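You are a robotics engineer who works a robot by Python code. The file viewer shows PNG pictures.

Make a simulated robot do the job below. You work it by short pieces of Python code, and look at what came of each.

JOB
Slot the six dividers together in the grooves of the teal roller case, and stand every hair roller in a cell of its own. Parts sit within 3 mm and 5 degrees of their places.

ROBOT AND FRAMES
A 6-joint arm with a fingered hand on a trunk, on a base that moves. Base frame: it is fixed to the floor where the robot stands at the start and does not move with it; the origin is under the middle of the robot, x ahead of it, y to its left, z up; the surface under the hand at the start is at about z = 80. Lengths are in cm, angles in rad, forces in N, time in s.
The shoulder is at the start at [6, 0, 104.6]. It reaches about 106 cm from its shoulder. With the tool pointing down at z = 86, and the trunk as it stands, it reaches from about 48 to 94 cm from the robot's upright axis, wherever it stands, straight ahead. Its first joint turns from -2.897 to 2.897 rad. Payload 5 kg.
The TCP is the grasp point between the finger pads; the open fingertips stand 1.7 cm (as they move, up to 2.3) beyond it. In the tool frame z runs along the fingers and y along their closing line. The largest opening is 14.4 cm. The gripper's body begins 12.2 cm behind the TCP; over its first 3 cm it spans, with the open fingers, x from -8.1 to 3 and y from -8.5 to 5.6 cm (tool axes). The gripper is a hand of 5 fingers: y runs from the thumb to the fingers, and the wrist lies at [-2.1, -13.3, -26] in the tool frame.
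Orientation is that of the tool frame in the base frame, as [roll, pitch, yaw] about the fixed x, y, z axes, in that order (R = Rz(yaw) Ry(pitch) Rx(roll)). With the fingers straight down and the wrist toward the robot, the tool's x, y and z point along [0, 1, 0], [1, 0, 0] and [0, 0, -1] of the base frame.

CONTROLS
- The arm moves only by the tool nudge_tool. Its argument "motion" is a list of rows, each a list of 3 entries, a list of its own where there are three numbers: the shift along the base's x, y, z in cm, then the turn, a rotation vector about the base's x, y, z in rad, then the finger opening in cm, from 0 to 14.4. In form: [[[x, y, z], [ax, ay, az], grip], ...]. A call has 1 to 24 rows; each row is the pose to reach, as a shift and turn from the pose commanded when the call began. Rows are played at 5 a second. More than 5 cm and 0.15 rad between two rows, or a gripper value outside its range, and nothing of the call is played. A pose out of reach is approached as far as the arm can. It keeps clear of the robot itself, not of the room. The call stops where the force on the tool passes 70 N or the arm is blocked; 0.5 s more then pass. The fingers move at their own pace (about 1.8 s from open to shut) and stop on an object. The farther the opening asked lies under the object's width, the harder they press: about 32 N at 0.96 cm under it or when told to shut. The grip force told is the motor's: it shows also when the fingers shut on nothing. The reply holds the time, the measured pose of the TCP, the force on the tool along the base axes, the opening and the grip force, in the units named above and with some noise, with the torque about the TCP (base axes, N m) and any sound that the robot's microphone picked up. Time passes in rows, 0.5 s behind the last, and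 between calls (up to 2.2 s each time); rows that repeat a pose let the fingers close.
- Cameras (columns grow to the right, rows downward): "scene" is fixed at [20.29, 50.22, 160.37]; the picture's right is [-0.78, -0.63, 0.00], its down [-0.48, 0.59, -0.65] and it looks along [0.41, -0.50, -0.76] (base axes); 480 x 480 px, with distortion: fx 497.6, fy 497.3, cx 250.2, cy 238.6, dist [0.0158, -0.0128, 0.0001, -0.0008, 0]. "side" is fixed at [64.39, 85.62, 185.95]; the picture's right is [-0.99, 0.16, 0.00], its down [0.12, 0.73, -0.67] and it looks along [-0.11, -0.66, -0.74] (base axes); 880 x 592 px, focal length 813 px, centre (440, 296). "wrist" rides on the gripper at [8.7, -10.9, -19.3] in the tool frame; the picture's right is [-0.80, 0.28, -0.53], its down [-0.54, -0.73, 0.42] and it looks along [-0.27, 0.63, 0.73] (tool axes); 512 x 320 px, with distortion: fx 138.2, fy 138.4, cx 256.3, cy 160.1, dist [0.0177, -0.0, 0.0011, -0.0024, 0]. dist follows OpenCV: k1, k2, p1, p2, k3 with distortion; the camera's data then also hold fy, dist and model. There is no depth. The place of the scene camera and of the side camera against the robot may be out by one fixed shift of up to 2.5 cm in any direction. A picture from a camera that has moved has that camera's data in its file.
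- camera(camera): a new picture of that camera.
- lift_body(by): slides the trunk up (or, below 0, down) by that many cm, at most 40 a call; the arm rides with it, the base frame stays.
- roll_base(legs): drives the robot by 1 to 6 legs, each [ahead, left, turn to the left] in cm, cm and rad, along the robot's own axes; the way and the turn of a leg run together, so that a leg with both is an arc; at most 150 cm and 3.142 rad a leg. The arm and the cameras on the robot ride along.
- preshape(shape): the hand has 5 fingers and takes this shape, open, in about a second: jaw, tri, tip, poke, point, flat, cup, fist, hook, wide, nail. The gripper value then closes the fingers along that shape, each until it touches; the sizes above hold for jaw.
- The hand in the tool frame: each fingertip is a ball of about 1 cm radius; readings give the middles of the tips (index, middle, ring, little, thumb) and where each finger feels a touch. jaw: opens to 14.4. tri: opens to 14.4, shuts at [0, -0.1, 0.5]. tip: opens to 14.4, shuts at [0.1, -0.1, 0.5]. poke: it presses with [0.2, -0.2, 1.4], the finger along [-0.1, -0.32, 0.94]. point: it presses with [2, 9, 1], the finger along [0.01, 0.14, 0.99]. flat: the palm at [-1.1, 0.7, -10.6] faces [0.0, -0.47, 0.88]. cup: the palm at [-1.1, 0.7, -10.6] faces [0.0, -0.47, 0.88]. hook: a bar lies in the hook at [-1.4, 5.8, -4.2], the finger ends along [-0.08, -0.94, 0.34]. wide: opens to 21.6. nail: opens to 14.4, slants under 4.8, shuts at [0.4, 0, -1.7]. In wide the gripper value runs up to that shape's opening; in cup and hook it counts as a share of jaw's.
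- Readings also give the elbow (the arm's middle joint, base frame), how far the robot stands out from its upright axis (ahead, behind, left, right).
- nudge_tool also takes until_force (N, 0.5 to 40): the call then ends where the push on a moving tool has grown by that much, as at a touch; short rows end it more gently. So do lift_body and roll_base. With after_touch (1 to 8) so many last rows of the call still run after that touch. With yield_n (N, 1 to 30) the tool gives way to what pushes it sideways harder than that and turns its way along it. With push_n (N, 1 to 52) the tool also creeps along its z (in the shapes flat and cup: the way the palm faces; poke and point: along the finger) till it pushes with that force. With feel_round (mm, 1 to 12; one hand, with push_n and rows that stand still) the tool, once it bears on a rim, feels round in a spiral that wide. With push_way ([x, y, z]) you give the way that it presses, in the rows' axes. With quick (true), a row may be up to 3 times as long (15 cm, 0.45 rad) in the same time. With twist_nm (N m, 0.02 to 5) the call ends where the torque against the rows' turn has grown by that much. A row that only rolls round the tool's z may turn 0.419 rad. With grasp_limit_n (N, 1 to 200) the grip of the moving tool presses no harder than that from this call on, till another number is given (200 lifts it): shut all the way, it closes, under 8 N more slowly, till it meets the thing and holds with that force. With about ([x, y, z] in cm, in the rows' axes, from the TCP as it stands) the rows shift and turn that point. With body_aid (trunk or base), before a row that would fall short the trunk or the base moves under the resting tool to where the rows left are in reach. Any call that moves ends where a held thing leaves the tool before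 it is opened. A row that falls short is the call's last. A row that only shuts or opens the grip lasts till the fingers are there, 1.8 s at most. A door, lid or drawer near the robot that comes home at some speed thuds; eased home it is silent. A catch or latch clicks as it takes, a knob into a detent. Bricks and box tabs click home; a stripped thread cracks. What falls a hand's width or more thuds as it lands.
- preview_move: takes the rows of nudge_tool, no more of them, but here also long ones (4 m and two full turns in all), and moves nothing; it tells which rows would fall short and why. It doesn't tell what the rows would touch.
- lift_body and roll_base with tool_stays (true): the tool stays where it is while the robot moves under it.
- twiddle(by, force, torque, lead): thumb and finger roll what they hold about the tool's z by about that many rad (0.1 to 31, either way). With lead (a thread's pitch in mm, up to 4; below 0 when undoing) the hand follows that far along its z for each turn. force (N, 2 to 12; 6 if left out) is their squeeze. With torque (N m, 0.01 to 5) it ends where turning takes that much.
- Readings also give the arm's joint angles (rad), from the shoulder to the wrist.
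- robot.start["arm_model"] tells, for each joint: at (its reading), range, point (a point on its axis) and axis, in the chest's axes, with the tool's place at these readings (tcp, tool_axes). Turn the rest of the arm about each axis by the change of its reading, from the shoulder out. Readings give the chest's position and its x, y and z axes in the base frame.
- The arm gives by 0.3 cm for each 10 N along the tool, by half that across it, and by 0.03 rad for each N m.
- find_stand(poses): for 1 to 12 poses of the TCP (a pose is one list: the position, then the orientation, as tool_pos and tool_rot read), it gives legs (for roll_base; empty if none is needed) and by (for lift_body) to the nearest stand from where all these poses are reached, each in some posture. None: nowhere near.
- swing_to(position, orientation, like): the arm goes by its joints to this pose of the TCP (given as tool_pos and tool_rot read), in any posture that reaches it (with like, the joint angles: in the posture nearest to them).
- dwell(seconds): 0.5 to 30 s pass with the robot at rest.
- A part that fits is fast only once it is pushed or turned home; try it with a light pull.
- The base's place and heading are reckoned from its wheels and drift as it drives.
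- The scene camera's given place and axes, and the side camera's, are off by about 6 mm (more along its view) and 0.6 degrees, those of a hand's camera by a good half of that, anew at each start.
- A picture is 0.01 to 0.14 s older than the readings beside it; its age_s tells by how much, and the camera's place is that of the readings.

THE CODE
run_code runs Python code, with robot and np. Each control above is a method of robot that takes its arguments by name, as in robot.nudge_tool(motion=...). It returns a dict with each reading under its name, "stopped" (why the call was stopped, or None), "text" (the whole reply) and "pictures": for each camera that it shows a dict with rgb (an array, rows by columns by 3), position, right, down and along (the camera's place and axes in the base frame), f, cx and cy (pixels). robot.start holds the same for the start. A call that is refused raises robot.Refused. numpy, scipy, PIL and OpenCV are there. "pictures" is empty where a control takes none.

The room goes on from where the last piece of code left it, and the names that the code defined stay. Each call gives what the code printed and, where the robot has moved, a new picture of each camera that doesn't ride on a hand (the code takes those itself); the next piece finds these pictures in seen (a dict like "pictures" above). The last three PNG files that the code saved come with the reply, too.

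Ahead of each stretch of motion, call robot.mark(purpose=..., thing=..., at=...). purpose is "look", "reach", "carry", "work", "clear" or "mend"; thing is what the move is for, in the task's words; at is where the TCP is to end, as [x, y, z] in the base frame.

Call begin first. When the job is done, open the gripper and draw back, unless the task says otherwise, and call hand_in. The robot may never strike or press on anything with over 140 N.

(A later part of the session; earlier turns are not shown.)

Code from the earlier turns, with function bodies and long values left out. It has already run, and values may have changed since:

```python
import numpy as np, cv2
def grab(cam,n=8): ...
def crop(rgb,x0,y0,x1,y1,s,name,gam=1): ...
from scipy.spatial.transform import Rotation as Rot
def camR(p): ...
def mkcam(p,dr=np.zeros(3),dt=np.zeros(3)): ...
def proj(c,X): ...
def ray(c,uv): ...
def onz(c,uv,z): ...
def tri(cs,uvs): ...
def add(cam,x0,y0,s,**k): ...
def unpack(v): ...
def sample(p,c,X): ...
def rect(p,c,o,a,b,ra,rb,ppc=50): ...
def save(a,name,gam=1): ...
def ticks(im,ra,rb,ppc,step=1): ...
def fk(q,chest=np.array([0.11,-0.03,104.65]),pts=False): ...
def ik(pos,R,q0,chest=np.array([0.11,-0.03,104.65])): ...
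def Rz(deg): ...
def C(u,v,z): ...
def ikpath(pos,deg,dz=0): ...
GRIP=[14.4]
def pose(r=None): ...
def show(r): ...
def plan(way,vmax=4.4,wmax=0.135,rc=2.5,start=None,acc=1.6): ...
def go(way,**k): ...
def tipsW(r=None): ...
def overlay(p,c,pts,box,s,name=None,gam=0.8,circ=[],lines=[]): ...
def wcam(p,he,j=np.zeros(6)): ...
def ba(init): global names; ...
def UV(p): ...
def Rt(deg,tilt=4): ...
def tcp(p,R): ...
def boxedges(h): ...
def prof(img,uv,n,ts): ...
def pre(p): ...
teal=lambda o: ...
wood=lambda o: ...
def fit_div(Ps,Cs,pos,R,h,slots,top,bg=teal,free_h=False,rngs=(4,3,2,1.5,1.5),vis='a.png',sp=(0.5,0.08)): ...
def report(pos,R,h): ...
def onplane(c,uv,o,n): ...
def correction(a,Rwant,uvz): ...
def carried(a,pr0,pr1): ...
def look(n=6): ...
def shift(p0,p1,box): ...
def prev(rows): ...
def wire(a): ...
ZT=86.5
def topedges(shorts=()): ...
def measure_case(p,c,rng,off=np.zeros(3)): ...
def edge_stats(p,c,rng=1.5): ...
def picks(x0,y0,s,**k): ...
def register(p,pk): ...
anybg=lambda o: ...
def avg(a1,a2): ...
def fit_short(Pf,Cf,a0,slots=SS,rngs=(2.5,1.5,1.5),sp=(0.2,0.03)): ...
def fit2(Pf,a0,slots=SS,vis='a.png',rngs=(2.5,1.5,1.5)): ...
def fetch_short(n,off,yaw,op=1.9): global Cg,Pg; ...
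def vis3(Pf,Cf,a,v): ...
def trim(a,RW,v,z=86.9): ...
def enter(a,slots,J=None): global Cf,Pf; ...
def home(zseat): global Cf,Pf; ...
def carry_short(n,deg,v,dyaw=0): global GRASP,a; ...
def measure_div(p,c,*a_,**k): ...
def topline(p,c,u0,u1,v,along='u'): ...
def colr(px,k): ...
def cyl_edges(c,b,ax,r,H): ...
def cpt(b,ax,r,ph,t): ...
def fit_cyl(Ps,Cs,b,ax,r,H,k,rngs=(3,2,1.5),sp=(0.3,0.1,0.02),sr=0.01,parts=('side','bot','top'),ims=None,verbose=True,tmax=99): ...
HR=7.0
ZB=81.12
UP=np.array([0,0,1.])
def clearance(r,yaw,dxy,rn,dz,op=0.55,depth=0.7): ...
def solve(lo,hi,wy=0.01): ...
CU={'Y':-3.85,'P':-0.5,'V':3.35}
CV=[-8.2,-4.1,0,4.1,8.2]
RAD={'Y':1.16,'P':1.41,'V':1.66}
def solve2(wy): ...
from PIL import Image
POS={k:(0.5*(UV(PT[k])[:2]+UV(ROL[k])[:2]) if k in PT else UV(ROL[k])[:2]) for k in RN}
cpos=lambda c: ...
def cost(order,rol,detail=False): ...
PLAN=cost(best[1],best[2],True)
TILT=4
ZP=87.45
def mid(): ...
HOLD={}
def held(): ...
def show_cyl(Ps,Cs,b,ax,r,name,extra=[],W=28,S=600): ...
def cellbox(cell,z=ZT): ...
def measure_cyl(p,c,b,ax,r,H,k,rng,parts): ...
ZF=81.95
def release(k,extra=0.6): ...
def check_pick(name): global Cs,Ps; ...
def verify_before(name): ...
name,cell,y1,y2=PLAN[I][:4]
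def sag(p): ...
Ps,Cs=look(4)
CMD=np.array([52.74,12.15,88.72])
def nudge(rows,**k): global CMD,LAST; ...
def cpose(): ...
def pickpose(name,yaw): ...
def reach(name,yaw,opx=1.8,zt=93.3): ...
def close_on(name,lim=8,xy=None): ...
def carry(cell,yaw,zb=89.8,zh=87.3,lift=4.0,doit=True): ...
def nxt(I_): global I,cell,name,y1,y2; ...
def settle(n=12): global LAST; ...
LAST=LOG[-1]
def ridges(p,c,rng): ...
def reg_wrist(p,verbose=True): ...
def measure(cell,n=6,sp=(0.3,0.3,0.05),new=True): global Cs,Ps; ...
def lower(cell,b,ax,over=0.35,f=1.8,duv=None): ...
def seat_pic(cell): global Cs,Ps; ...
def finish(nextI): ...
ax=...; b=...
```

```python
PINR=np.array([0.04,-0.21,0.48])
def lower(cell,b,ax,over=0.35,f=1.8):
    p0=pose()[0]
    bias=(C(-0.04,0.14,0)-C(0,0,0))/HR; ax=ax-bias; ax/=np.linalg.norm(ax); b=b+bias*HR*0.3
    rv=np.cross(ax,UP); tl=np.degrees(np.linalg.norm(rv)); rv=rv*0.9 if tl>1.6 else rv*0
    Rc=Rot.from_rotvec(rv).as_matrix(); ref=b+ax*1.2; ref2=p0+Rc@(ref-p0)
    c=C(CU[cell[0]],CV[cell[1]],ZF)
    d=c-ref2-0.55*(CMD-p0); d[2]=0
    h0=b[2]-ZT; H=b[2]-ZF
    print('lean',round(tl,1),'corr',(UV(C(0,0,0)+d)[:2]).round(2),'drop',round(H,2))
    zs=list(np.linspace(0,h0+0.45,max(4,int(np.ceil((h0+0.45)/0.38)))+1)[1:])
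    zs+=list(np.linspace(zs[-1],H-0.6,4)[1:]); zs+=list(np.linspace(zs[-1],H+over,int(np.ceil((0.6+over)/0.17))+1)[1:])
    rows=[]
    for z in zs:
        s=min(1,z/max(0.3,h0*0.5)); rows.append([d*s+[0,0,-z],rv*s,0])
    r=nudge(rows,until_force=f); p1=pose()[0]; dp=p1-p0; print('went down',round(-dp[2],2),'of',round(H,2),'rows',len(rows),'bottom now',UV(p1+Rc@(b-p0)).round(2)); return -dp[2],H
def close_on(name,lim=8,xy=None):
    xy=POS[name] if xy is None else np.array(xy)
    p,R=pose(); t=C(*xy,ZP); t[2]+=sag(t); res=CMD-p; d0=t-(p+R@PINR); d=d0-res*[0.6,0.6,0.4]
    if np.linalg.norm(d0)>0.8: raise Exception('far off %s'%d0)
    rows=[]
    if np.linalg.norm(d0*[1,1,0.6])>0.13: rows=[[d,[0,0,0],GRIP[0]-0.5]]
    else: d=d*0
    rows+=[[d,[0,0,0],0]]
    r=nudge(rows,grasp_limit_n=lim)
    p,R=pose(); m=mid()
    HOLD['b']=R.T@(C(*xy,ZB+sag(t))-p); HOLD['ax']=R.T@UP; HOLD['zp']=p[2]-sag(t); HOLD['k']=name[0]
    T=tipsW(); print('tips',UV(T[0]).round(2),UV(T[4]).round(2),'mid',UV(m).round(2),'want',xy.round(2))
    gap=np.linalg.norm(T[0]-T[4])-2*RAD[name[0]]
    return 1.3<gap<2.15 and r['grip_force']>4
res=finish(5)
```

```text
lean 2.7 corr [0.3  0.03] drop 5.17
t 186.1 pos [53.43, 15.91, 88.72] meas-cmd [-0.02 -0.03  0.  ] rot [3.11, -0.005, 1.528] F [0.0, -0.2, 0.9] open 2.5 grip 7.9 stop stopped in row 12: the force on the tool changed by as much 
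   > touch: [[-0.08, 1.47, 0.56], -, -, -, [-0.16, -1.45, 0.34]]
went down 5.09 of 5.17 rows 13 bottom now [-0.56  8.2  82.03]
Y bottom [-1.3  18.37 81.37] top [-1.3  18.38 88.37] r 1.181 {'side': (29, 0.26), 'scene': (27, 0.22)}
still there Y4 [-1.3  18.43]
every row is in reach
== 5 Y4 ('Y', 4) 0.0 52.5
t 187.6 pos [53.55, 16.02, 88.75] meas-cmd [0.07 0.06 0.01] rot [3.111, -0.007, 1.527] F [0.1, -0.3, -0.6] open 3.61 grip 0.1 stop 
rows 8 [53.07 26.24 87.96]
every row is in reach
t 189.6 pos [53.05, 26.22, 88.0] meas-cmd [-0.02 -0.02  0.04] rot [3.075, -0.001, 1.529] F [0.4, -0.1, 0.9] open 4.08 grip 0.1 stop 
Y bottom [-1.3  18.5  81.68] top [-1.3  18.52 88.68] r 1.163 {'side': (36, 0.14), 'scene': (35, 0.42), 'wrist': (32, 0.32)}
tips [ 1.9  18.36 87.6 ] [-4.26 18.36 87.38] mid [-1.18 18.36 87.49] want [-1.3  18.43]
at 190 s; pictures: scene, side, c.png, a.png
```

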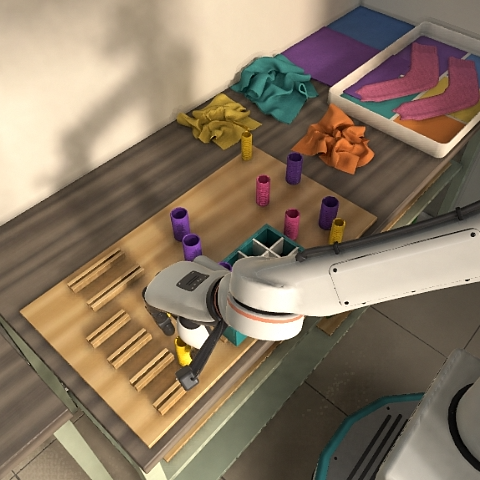

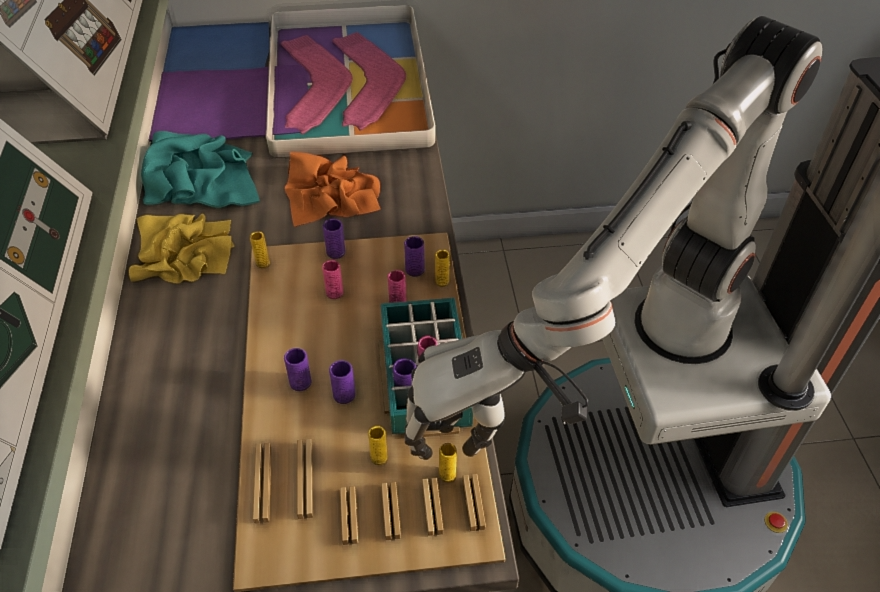

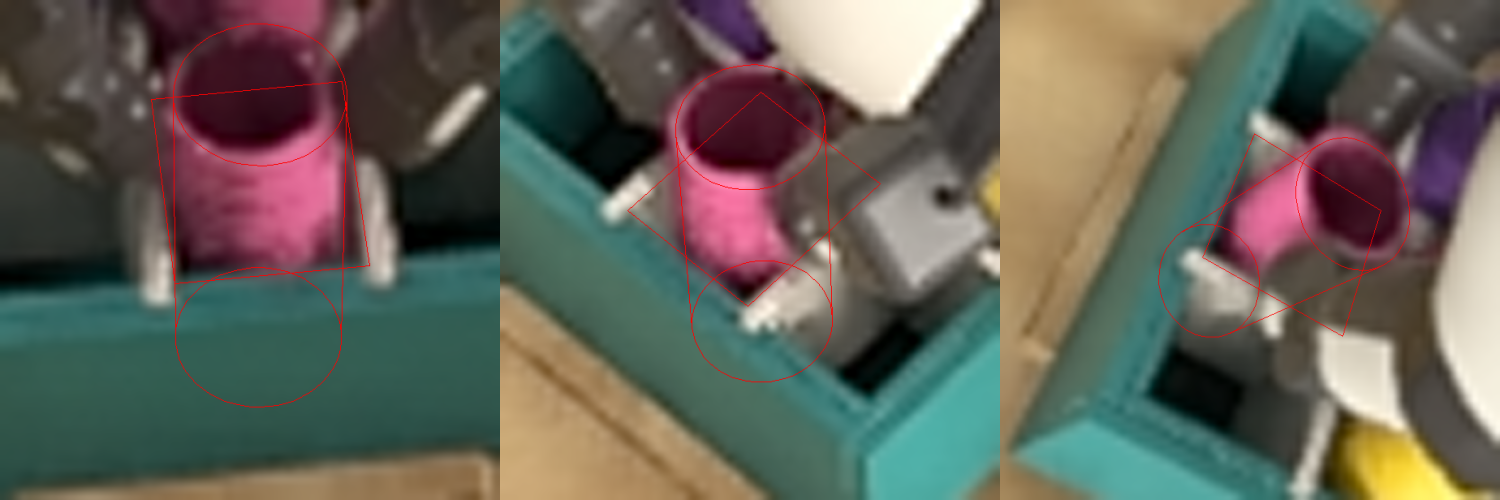

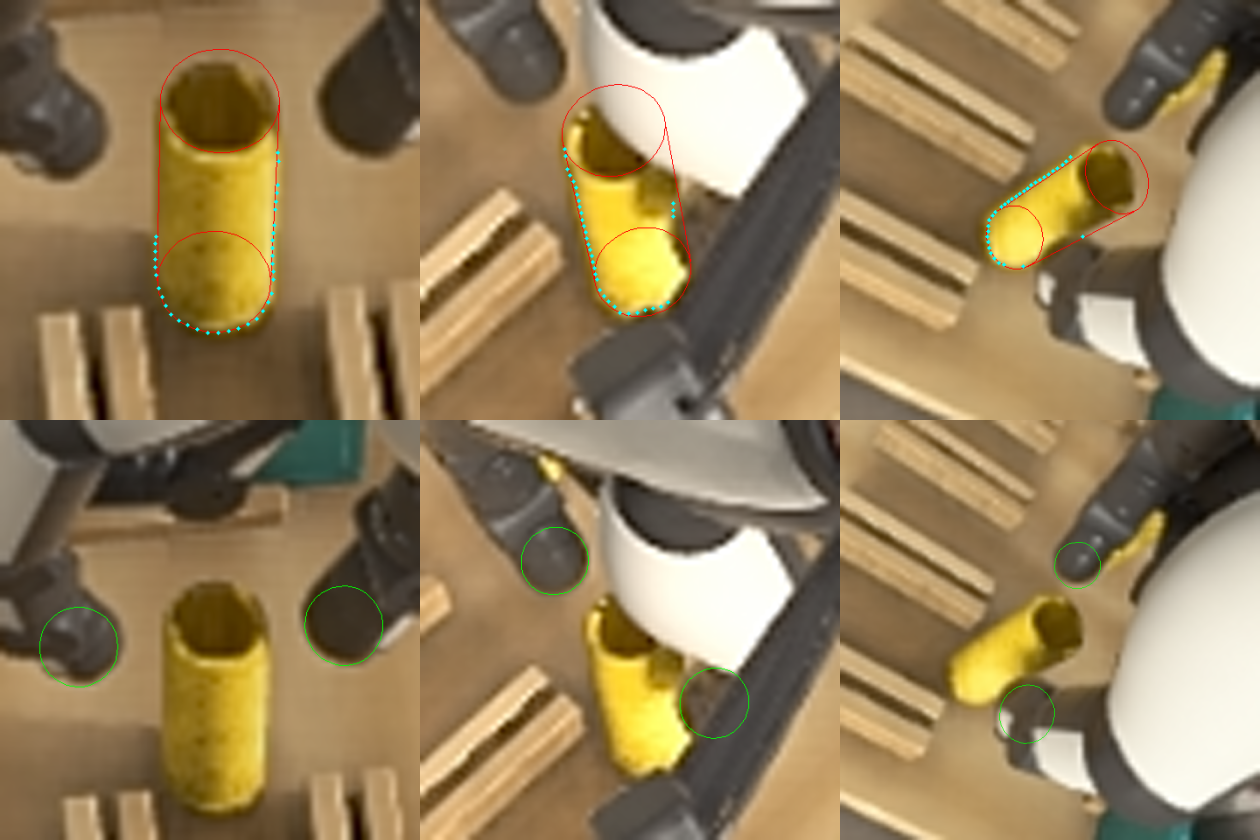

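```python
if close_on(name,xy=(-1.3,18.44)):
    if carry(cell,y2): b,ax,st=measure(cell)
```

```text
t 190.9 pos [53.03, 26.22, 88.02] meas-cmd [-0.03 -0.01  0.06] rot [3.073, -0.002, 1.529] F [-0.1, 0.4, -0.5] open 2.07 grip 7.9 stop 
   > mean force: [0.04, 0.16, 0.33]
   > touch: [[-0.03, 0.92, 0.45], -, -, -, [0.18, -1.41, 0.42]]
tips [ 0.62 18.45 87.62] [-3.49 18.29 87.44] mid [-1.43 18.37 87.53] want [-1.3  18.44]
rows 14
every row is in reach
t 194.2 pos [49.94, 16.26, 94.23] meas-cmd [-0.09  0.05  0.04] rot [3.074, -0.002, 2.443] F [-0.1, -0.2, -0.3] open 1.99 grip 8.3 stop 
   > touch: [[-0.03, 0.87, 0.56], -, -, -, [0.25, -1.55, 0.38]]
wrist reg 63 [ 0.12  0.13 -0.12] [ 0.02 -0.07  0.04] med 0.1
expected bottom [-3.98  8.22 87.34] top [-3.97  8.23 94.34] cell -3.85 8.2
Y bottom [-3.98  8.39 87.8 ] top [-4.22  8.3  94.79] r 1.155 {'side': (24, 0.1), 'wrist': (32, 0.13)}
Y bottom [-4.03  8.35 87.69] top [-4.26  8.28 94.69] r 1.137 {'side': (22, 0.24), 'scene': (43, 0.36), 'wrist': (33, 0.22)}
at 194 s; pictures: scene, side, b.png
```

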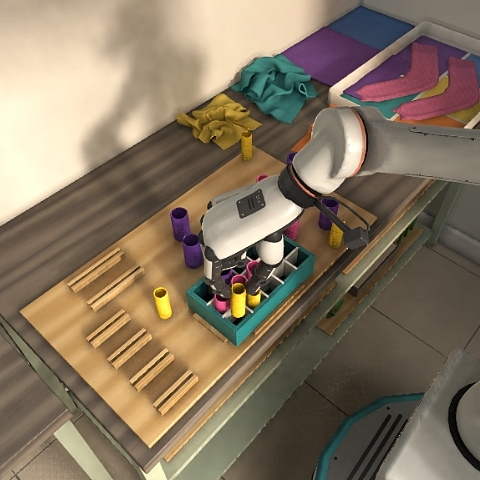

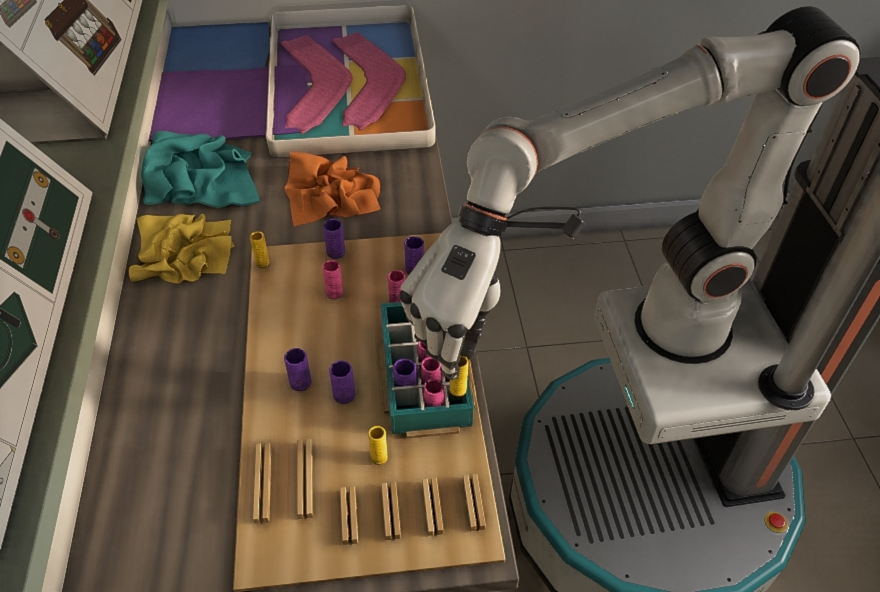

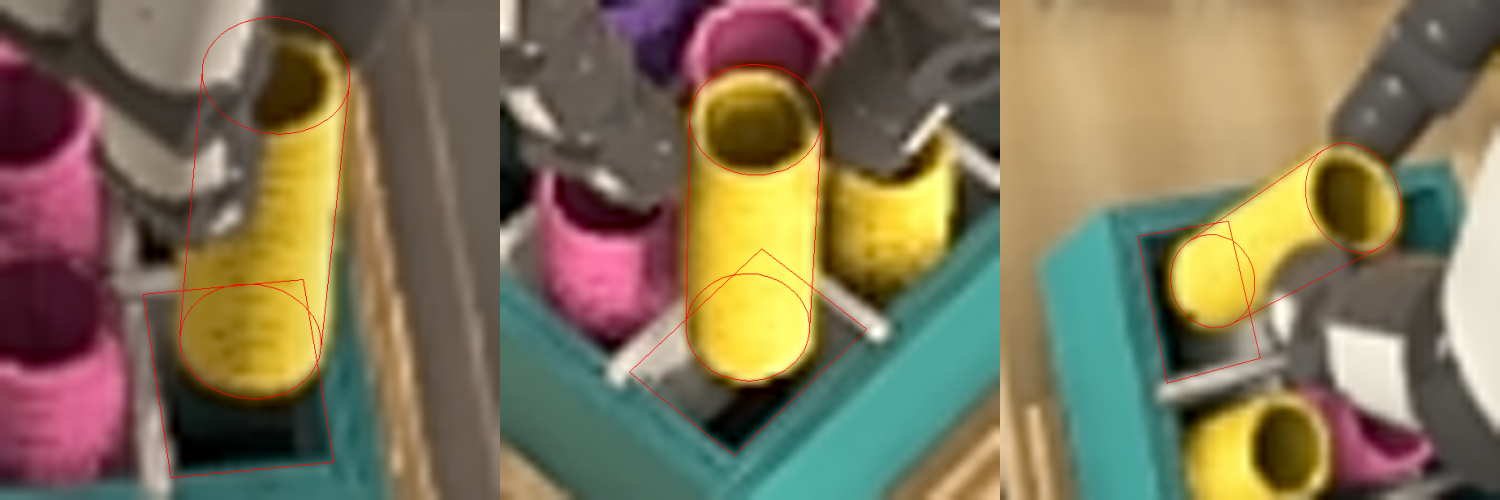

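```python
b0,a0=held()
for use in [('side','scene'),('side','wrist'),('scene','wrist'),('side','scene','wrist')]:
    bb,aa,r,st=fit_cyl(Ps,{c:Cs[c] for c in use},b0,a0,RAD['Y'],HR,'Y',sp=(0.3,0.001,0.05),parts=('side',),sr=0.03)
ims=[]
bb,aa,r,st=fit_cyl(Ps,Cs,b0+[0,0,0.25],a0,RAD['Y'],HR-0.35,'Y',sp=(0.3,0.1,0.05),ims=ims)
Image.fromarray(np.hstack(ims)).save('a.png')
```

```text
Y bottom [-3.98  8.22 87.34] top [-4.21  8.17 94.34] r 1.154 {'side': (13, 0.13), 'scene': (25, 0.22)}
Y bottom [-3.97  8.43 87.34] top [-4.14  8.29 94.34] r 1.172 {'side': (14, 0.1), 'wrist': (23, 0.07)}
Y bottom [-4.15  8.38 87.34] top [-4.27  8.27 94.34] r 1.142 {'scene': (26, 0.16), 'wrist': (24, 0.11)}
Y bottom [-4.02  8.37 87.34] top [-4.27  8.26 94.34] r 1.142 {'side': (13, 0.48), 'scene': (26, 0.22), 'wrist': (23, 0.19)}
Y bottom [-4.07  8.37 87.77] top [-4.18  8.23 94.41] r 1.156 {'side': (24, 0.32), 'scene': (45, 0.27), 'wrist': (34, 0.28)}
at 194 s; pictures: a.png
```

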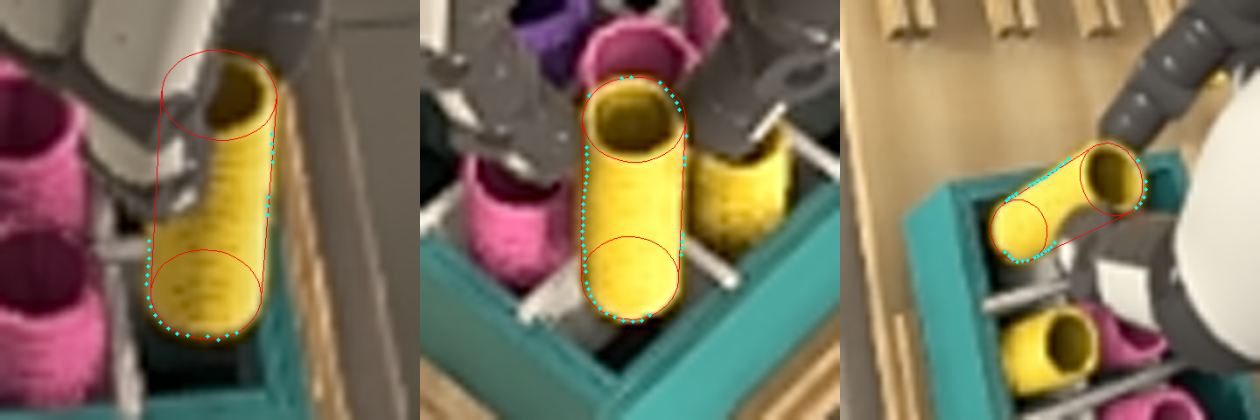

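```python
b=C(-4.0,8.3,87.38); ax=C(-4.22,8.37,94.38)-b; ax/=np.linalg.norm(ax)
dz,H=lower(cell,b,ax); seat_pic(cell); print(pose()[0][2]-HOLD['zp'])
```

```text
lean 1.6 corr [ 0.14 -0.11] drop 5.43
t 198.1 pos [50.16, 15.97, 88.73] meas-cmd [-0.01 -0.09  0.  ] rot [3.077, -0.001, 2.454] F [0.9, -0.5, 0.6] open 1.96 grip 8.2 stop stopped in row 13: the force on the tool changed by as much 
   > touch: [[0.02, 1.02, 0.52], -, -, -, [0.17, -1.5, 0.42]]
went down 5.5 of 5.43 rows 13 bottom now [-3.78  8.06 81.88]
0.720696447443018
at 198 s; pictures: scene, side, c.png
```

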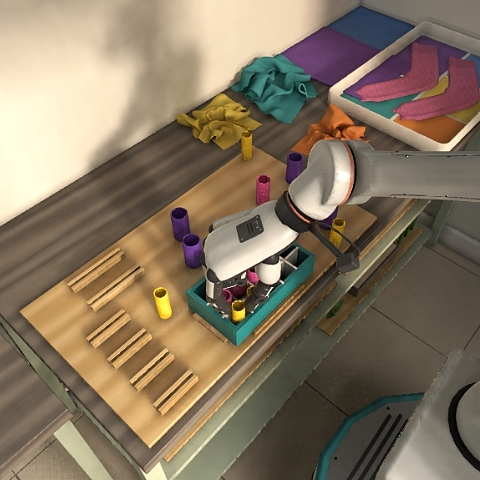

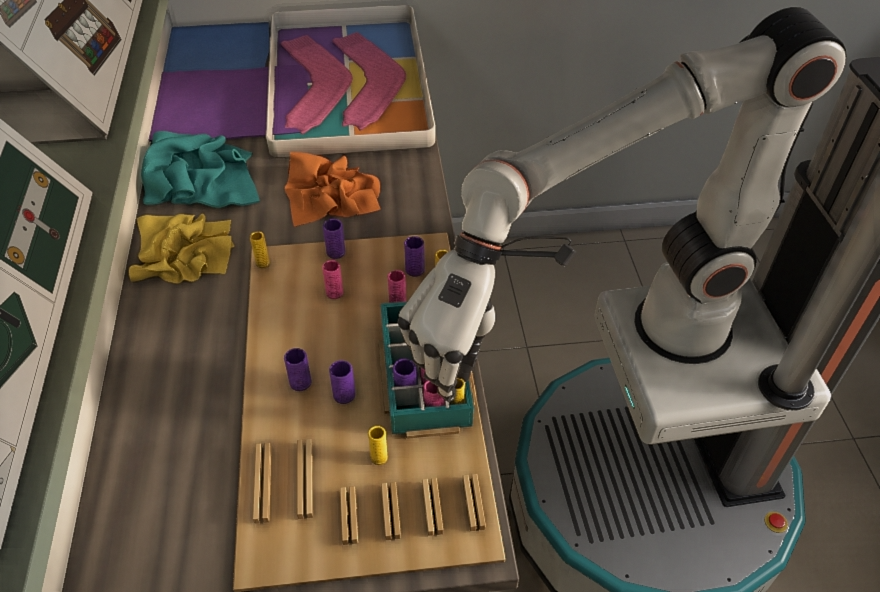

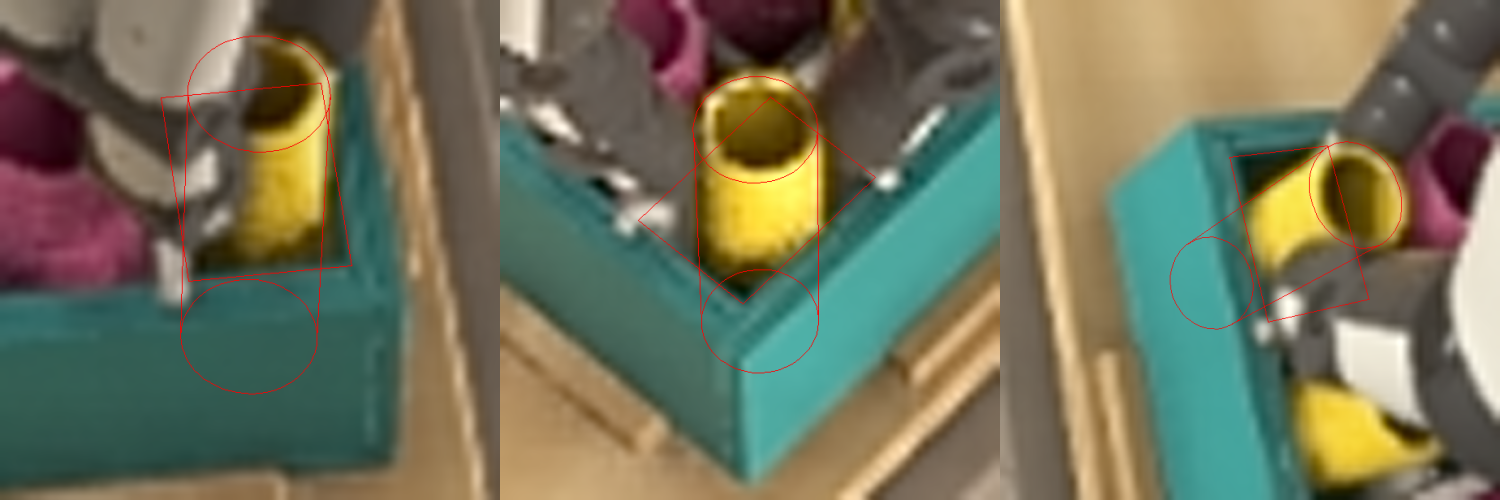

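```python
def release(k,extra=0.5):
    p0,_=pose(); robot.mark(purpose='clear',thing='hair roller',at=[float(x) for x in p0+[0,0,4]])
    nudge([[[0,0,0.05],[0,0,0],2*RAD[k]+extra]])
res=nxt(6)
```

```text
V bottom [19.58 -0.39 81.11] top [19.56 -0.25 88.11] r 1.67 {'side': (75, 0.21), 'scene': (67, 0.13)}
still there V3 [19.53 -0.34]
every row is in reach
== 6 V3 ('V', 2) 45.0 45.0
t 199.6 pos [50.28, 16.18, 88.9] meas-cmd [0.08 0.08 0.12] rot [3.077, -0.001, 2.454] F [0.5, 0.5, 0.1] open 2.76 grip 0.2 stop 
rows 12 [73.08  6.76 88.17]
every row is in reach
t 202.6 pos [72.9, 6.53, 87.94] meas-cmd [-0.18 -0.23 -0.23] rot [3.066, -0.002, 2.312] F [-0.4, -0.9, -0.1] open 5.15 grip 0.1 stop 
V bottom [19.61 -0.37 81.19] top [19.53 -0.33 88.19] r 1.66 {'side': (74, 0.3), 'scene': (67, 0.22), 'wrist': (68, 0.27)}
tips [22.06  1.98 87.69] [16.96 -2.93 87.28] mid [19.51 -0.48 87.48] want [19.53 -0.34]
at 203 s; pictures: scene, side, a.png
```

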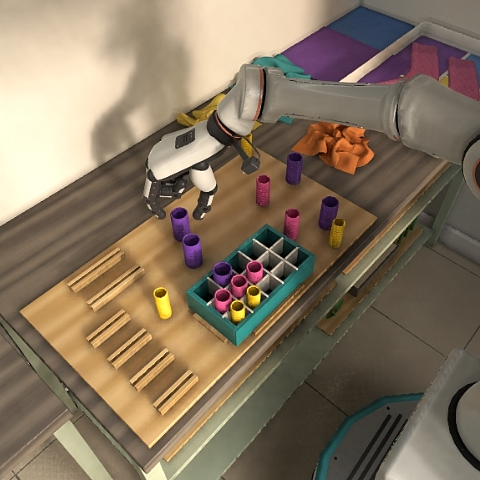

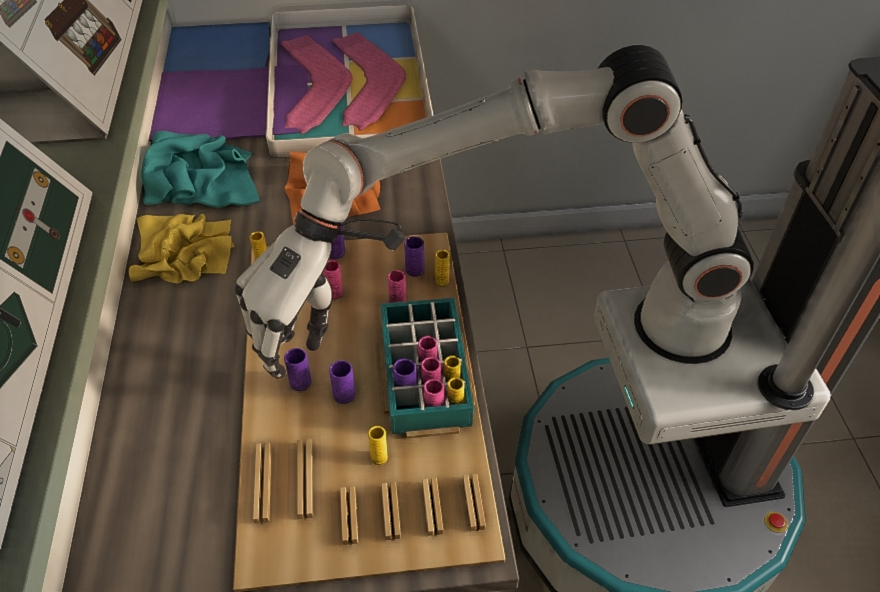

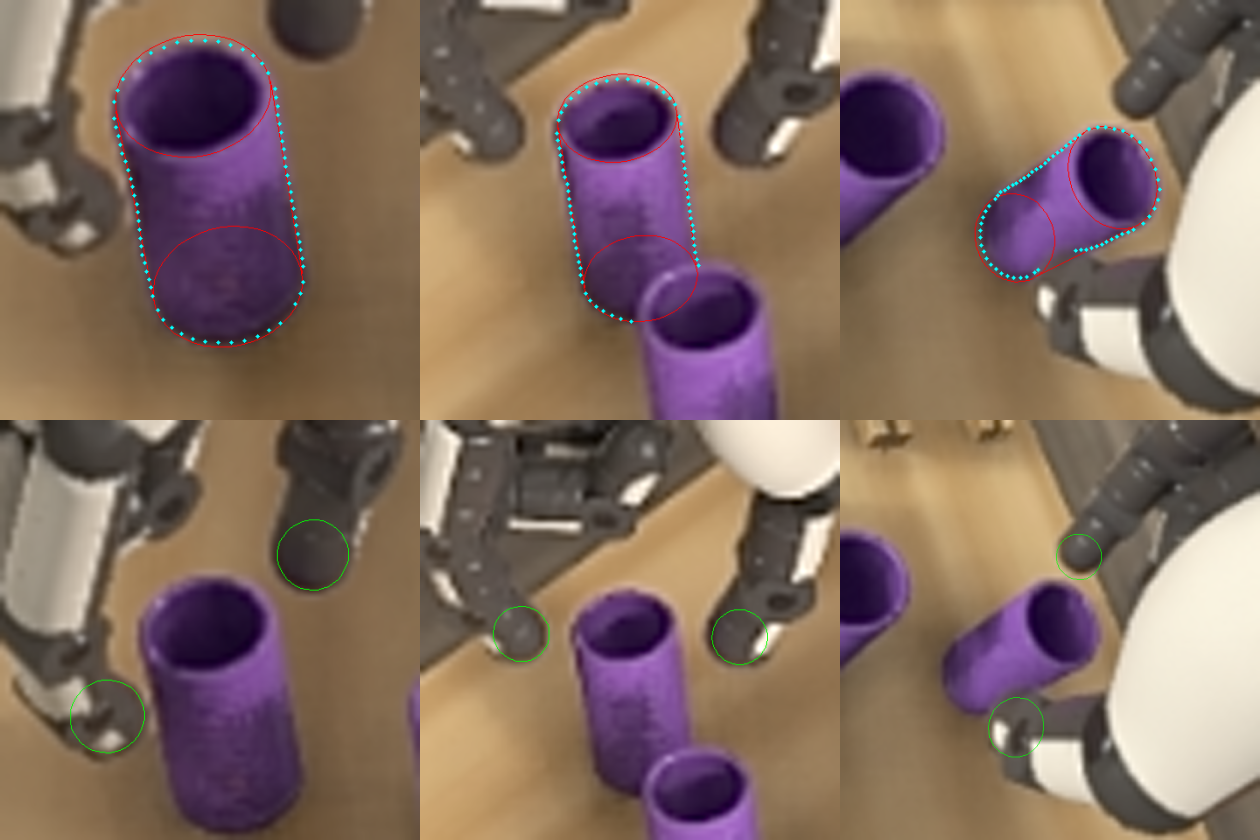

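```python
if close_on(name,xy=(19.55,-0.34)):
    if carry(cell,y2): b,ax,st=measure(cell)
```

```text
t 205.4 pos [73.06, 6.75, 88.15] meas-cmd [-0.08 -0.06 -0.09] rot [3.066, -0.002, 2.312] F [-0.7, 0.6, 0.3] open 3.01 grip 7.8 stop 
   > touch: [[0.07, 1.61, 0.5], -, -, -, [0.02, -1.65, 0.34]]
tips [21.37  1.35 87.75] [17.83 -2.03 87.61] mid [19.6  -0.34 87.68] want [19.55 -0.34]
rows 11
every row is in reach
t 208.0 pos [56.72, 7.75, 94.12] meas-cmd [-0.14  0.01 -0.06] rot [3.066, 0.0, 2.311] F [0.8, 0.8, 0.1] open 3.01 grip 8.6 stop 
   > touch: [[0.13, 1.6, 0.51], -, -, -, [0.02, -1.65, 0.35]]
wrist reg 56 [ 0.16  0.05 -0.05] [-0.    0.06  0.07] med 0.1
expected bottom [ 3.19 -0.03 87.24] top [ 3.18 -0.02 94.24] cell 3.35 0
V bottom [ 3.38  0.19 87.31] top [ 3.3   0.23 94.31] r 1.662 {'side': (53, 0.2), 'wrist': (51, 0.11)}
V bottom [ 3.38  0.17 87.28] top [ 3.27  0.22 94.28] r 1.657 {'side': (53, 0.25), 'scene': (69, 0.22), 'wrist': (50, 0.16)}
at 208 s; pictures: scene, side, b.png
```

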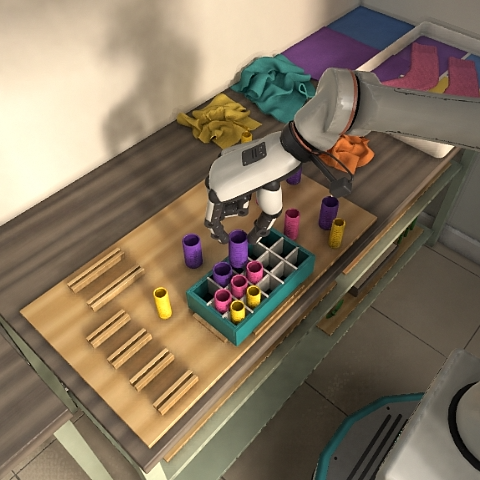

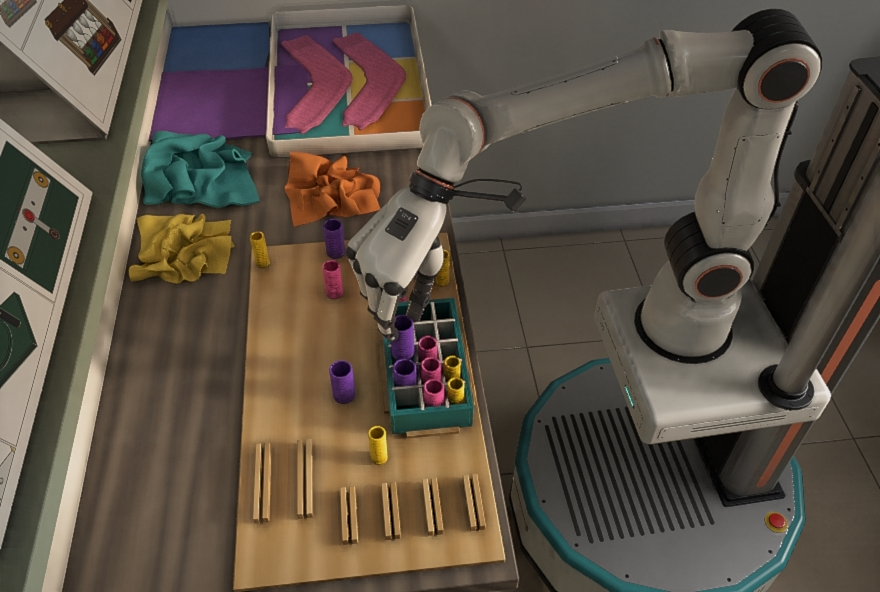

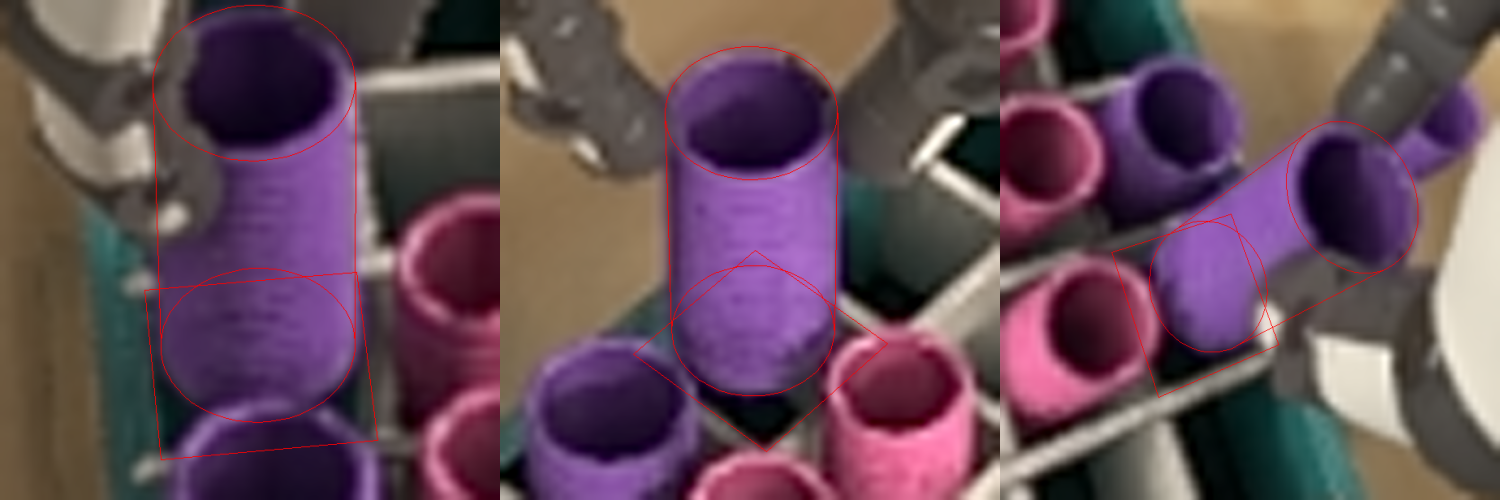

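```python
res=finish(7)
```

```text
lean 0.9 corr [-0.09 -0.2 ] drop 5.34
t 212.1 pos [56.75, 7.55, 88.73] meas-cmd [-0.01  0.    0.  ] rot [3.066, 0.0, 2.311] F [-0.6, 0.0, 0.4] open 3.01 grip 8.0 stop stopped in row 13: the force on the tool changed by as much 
   > touch: [[0.09, 1.59, 0.5], -, -, -, [-0.03, -1.63, 0.37]]
went down 5.39 of 5.34 rows 13 bottom now [ 3.41  0.02 81.9 ]
V bottom [12.88  2.77 81.12] top [12.84  2.91 88.12] r 1.676 {'side': (76, 0.3), 'scene': (76, 0.19)}
still there V4 [12.84  2.83]
every row is in reach
== 7 V4 ('V', 4) 0.0 -45.0
t 213.4 pos [56.7, 7.58, 88.74] meas-cmd [-0.04  0.02 -0.04] rot [3.066, 0.0, 2.311] F [-0.7, -0.4, -1.2] open 3.8 grip 0.1 stop 
rows 12 [66.55 10.06 88.08]
every row is in reach
t 216.3 pos [66.46, 10.0, 88.16] meas-cmd [-0.09 -0.06  0.08] rot [3.072, 0.002, 1.532] F [0.2, -0.5, -0.9] open 4.88 grip 0.0 stop 
V bottom [12.9   2.81 81.28] top [12.84  3.02 88.27] r 1.653 {'side': (76, 0.36), 'scene': (59, 0.24), 'wrist': (65, 0.14)}
tips [16.54  2.74 87.73] [ 9.33  2.71 87.47] mid [12.93  2.72 87.6 ] want [12.84  2.83]
at 216 s; pictures: scene, side, c.png, a.png
```

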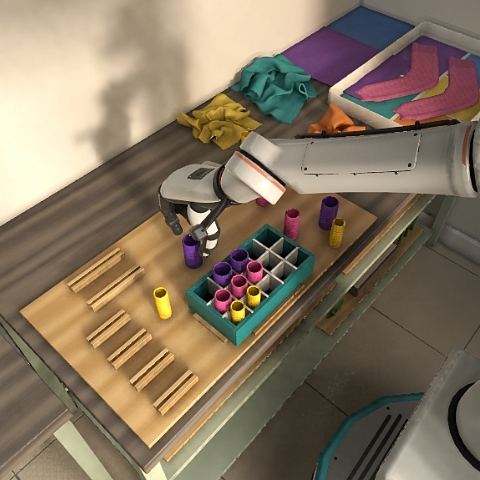

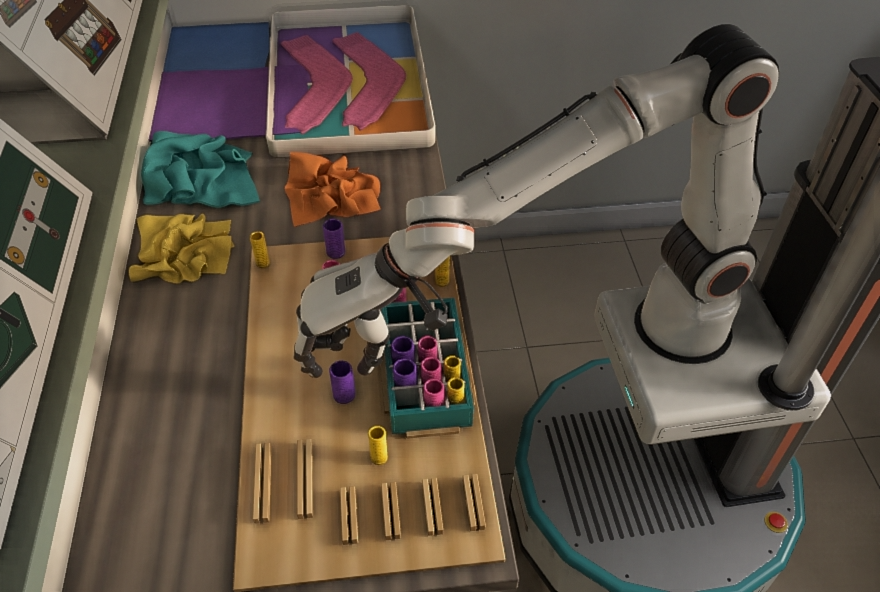

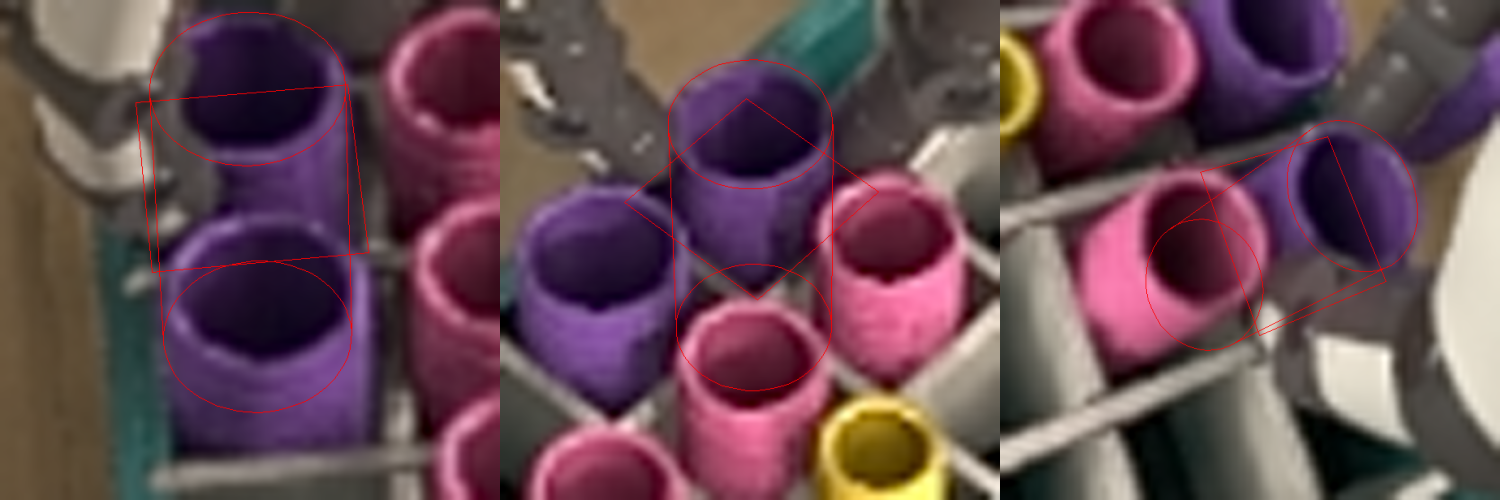

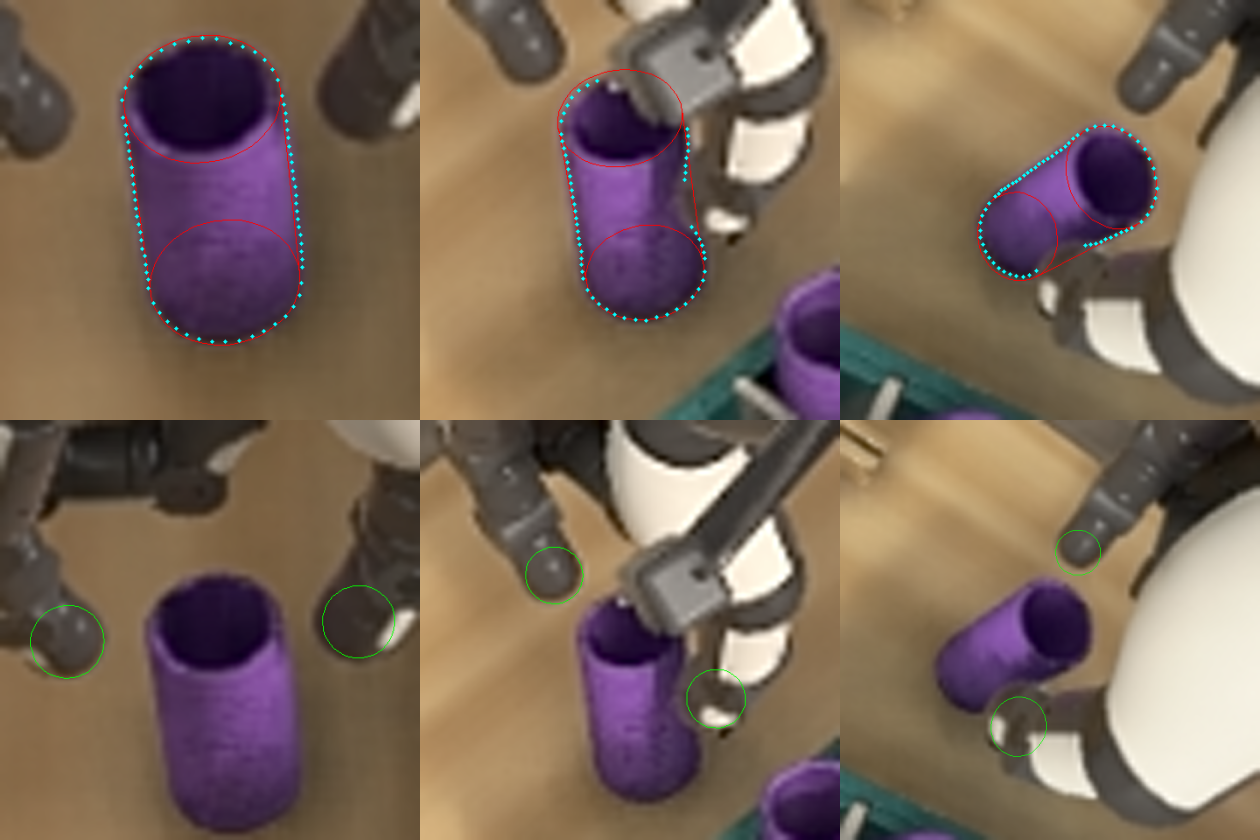

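```python
print(LAST['joint angles'])
for j in robot.start['arm_model']['joints'] if 'joints' in robot.start['arm_model'] else []: print(j)
p0,Rn=pose()
for (n_,c_,a_,b_) in [q[:4] for q in PLAN[7:]]:
    for lab,(pg,Rg) in (('pick '+n_,pickpose(n_,a_)),('place %s%d'%c_,(C(CU[c_[0]],CV[c_[1]],88.8),Rt(b_,TILT)))):
        rv=Rot.from_matrix(Rg@Rn.T).as_rotvec(); print(lab,end=': '); prev([[pg-p0+[0,0,9.5],rv,3],[pg-p0,rv,3]])
```

```text
[-0.183, 0.098, 0.0, 1.923, -0.482, 0.511, 0.36]
pick V4: every row is in reach
place V4: every row is in reach
pick Y3: every row is in reach
place Y2: every row is in reach
pick P2: every row is in reach
place P1: every row is in reach
pick Y1: every row is in reach
place Y1: every row is in reach
pick V1: every row is in reach
place V1: every row is in reach
pick P3: every row is in reach
place P0: every row is in reach
pick V2: every row is in reach
place V0: every row is in reach
pick Y2: every row is in reach
place Y0: every row is in reach
at 216 s; pictures: scene, side
```

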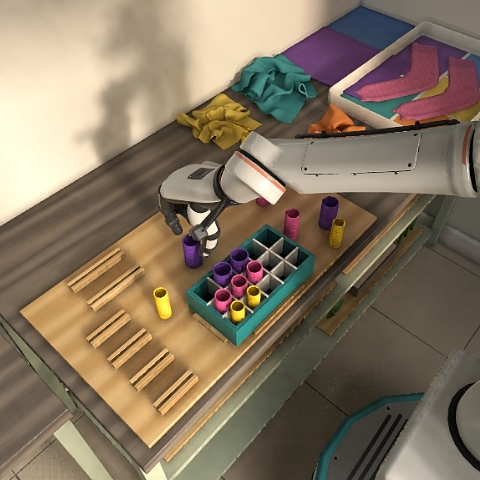

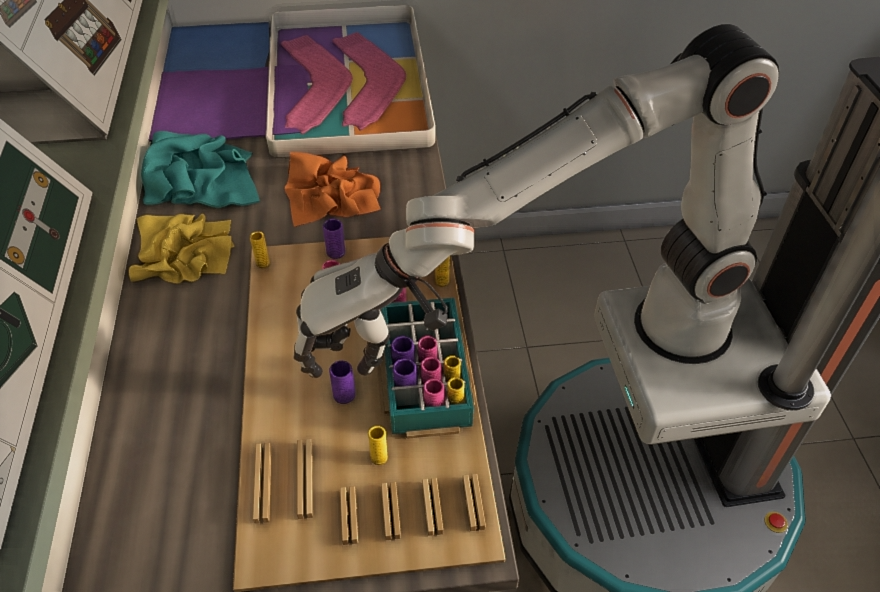

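```python
PINR=np.array([0.04,-0.17,0.48]); BIAS=np.array([0.05,0.05])
if close_on(name,xy=(12.86,2.88)):
    if carry(cell,y2): b,ax,st=measure(cell)
```

```text
t 217.8 pos [66.58, 9.94, 88.09] meas-cmd [ 0.01 -0.14  0.11] rot [3.07, 0.004, 1.532] F [-0.6, 0.9, 0.7] open 3.12 grip 8.1 stop 
   > touch: [[0.1, 1.59, 0.45], -, -, -, [-0.06, -1.76, 0.39]]
tips [15.41  2.68 87.75] [10.42  2.64 87.56] mid [12.92  2.66 87.65] want [12.86  2.88]
rows 13
every row is in reach
t 221.5 pos [57.26, 15.64, 94.13] meas-cmd [ 0.22  0.1  -0.05] rot [3.07, -0.001, 0.742] F [1.1, 0.7, -0.6] open 2.82 grip 7.8 stop 
   > touch: [[0.13, 1.68, 0.44], -, -, -, [-0.07, -1.7, 0.56]]
few ridges 2
expected bottom [ 3.54  8.29 87.25] top [ 3.52  8.26 94.25] cell 3.35 8.2
V bottom [ 3.4   8.08 87.83] top [ 3.34  8.64 94.81] r 1.74 {'side': (54, 0.3), 'wrist': (51, 0.31)}
V bottom [ 3.4   8.05 87.76] top [ 3.35  8.58 94.74] r 1.734 {'side': (54, 0.3), 'scene': (22, 0.31), 'wrist': (52, 0.32)}
at 221 s; pictures: scene, side, b.png
```

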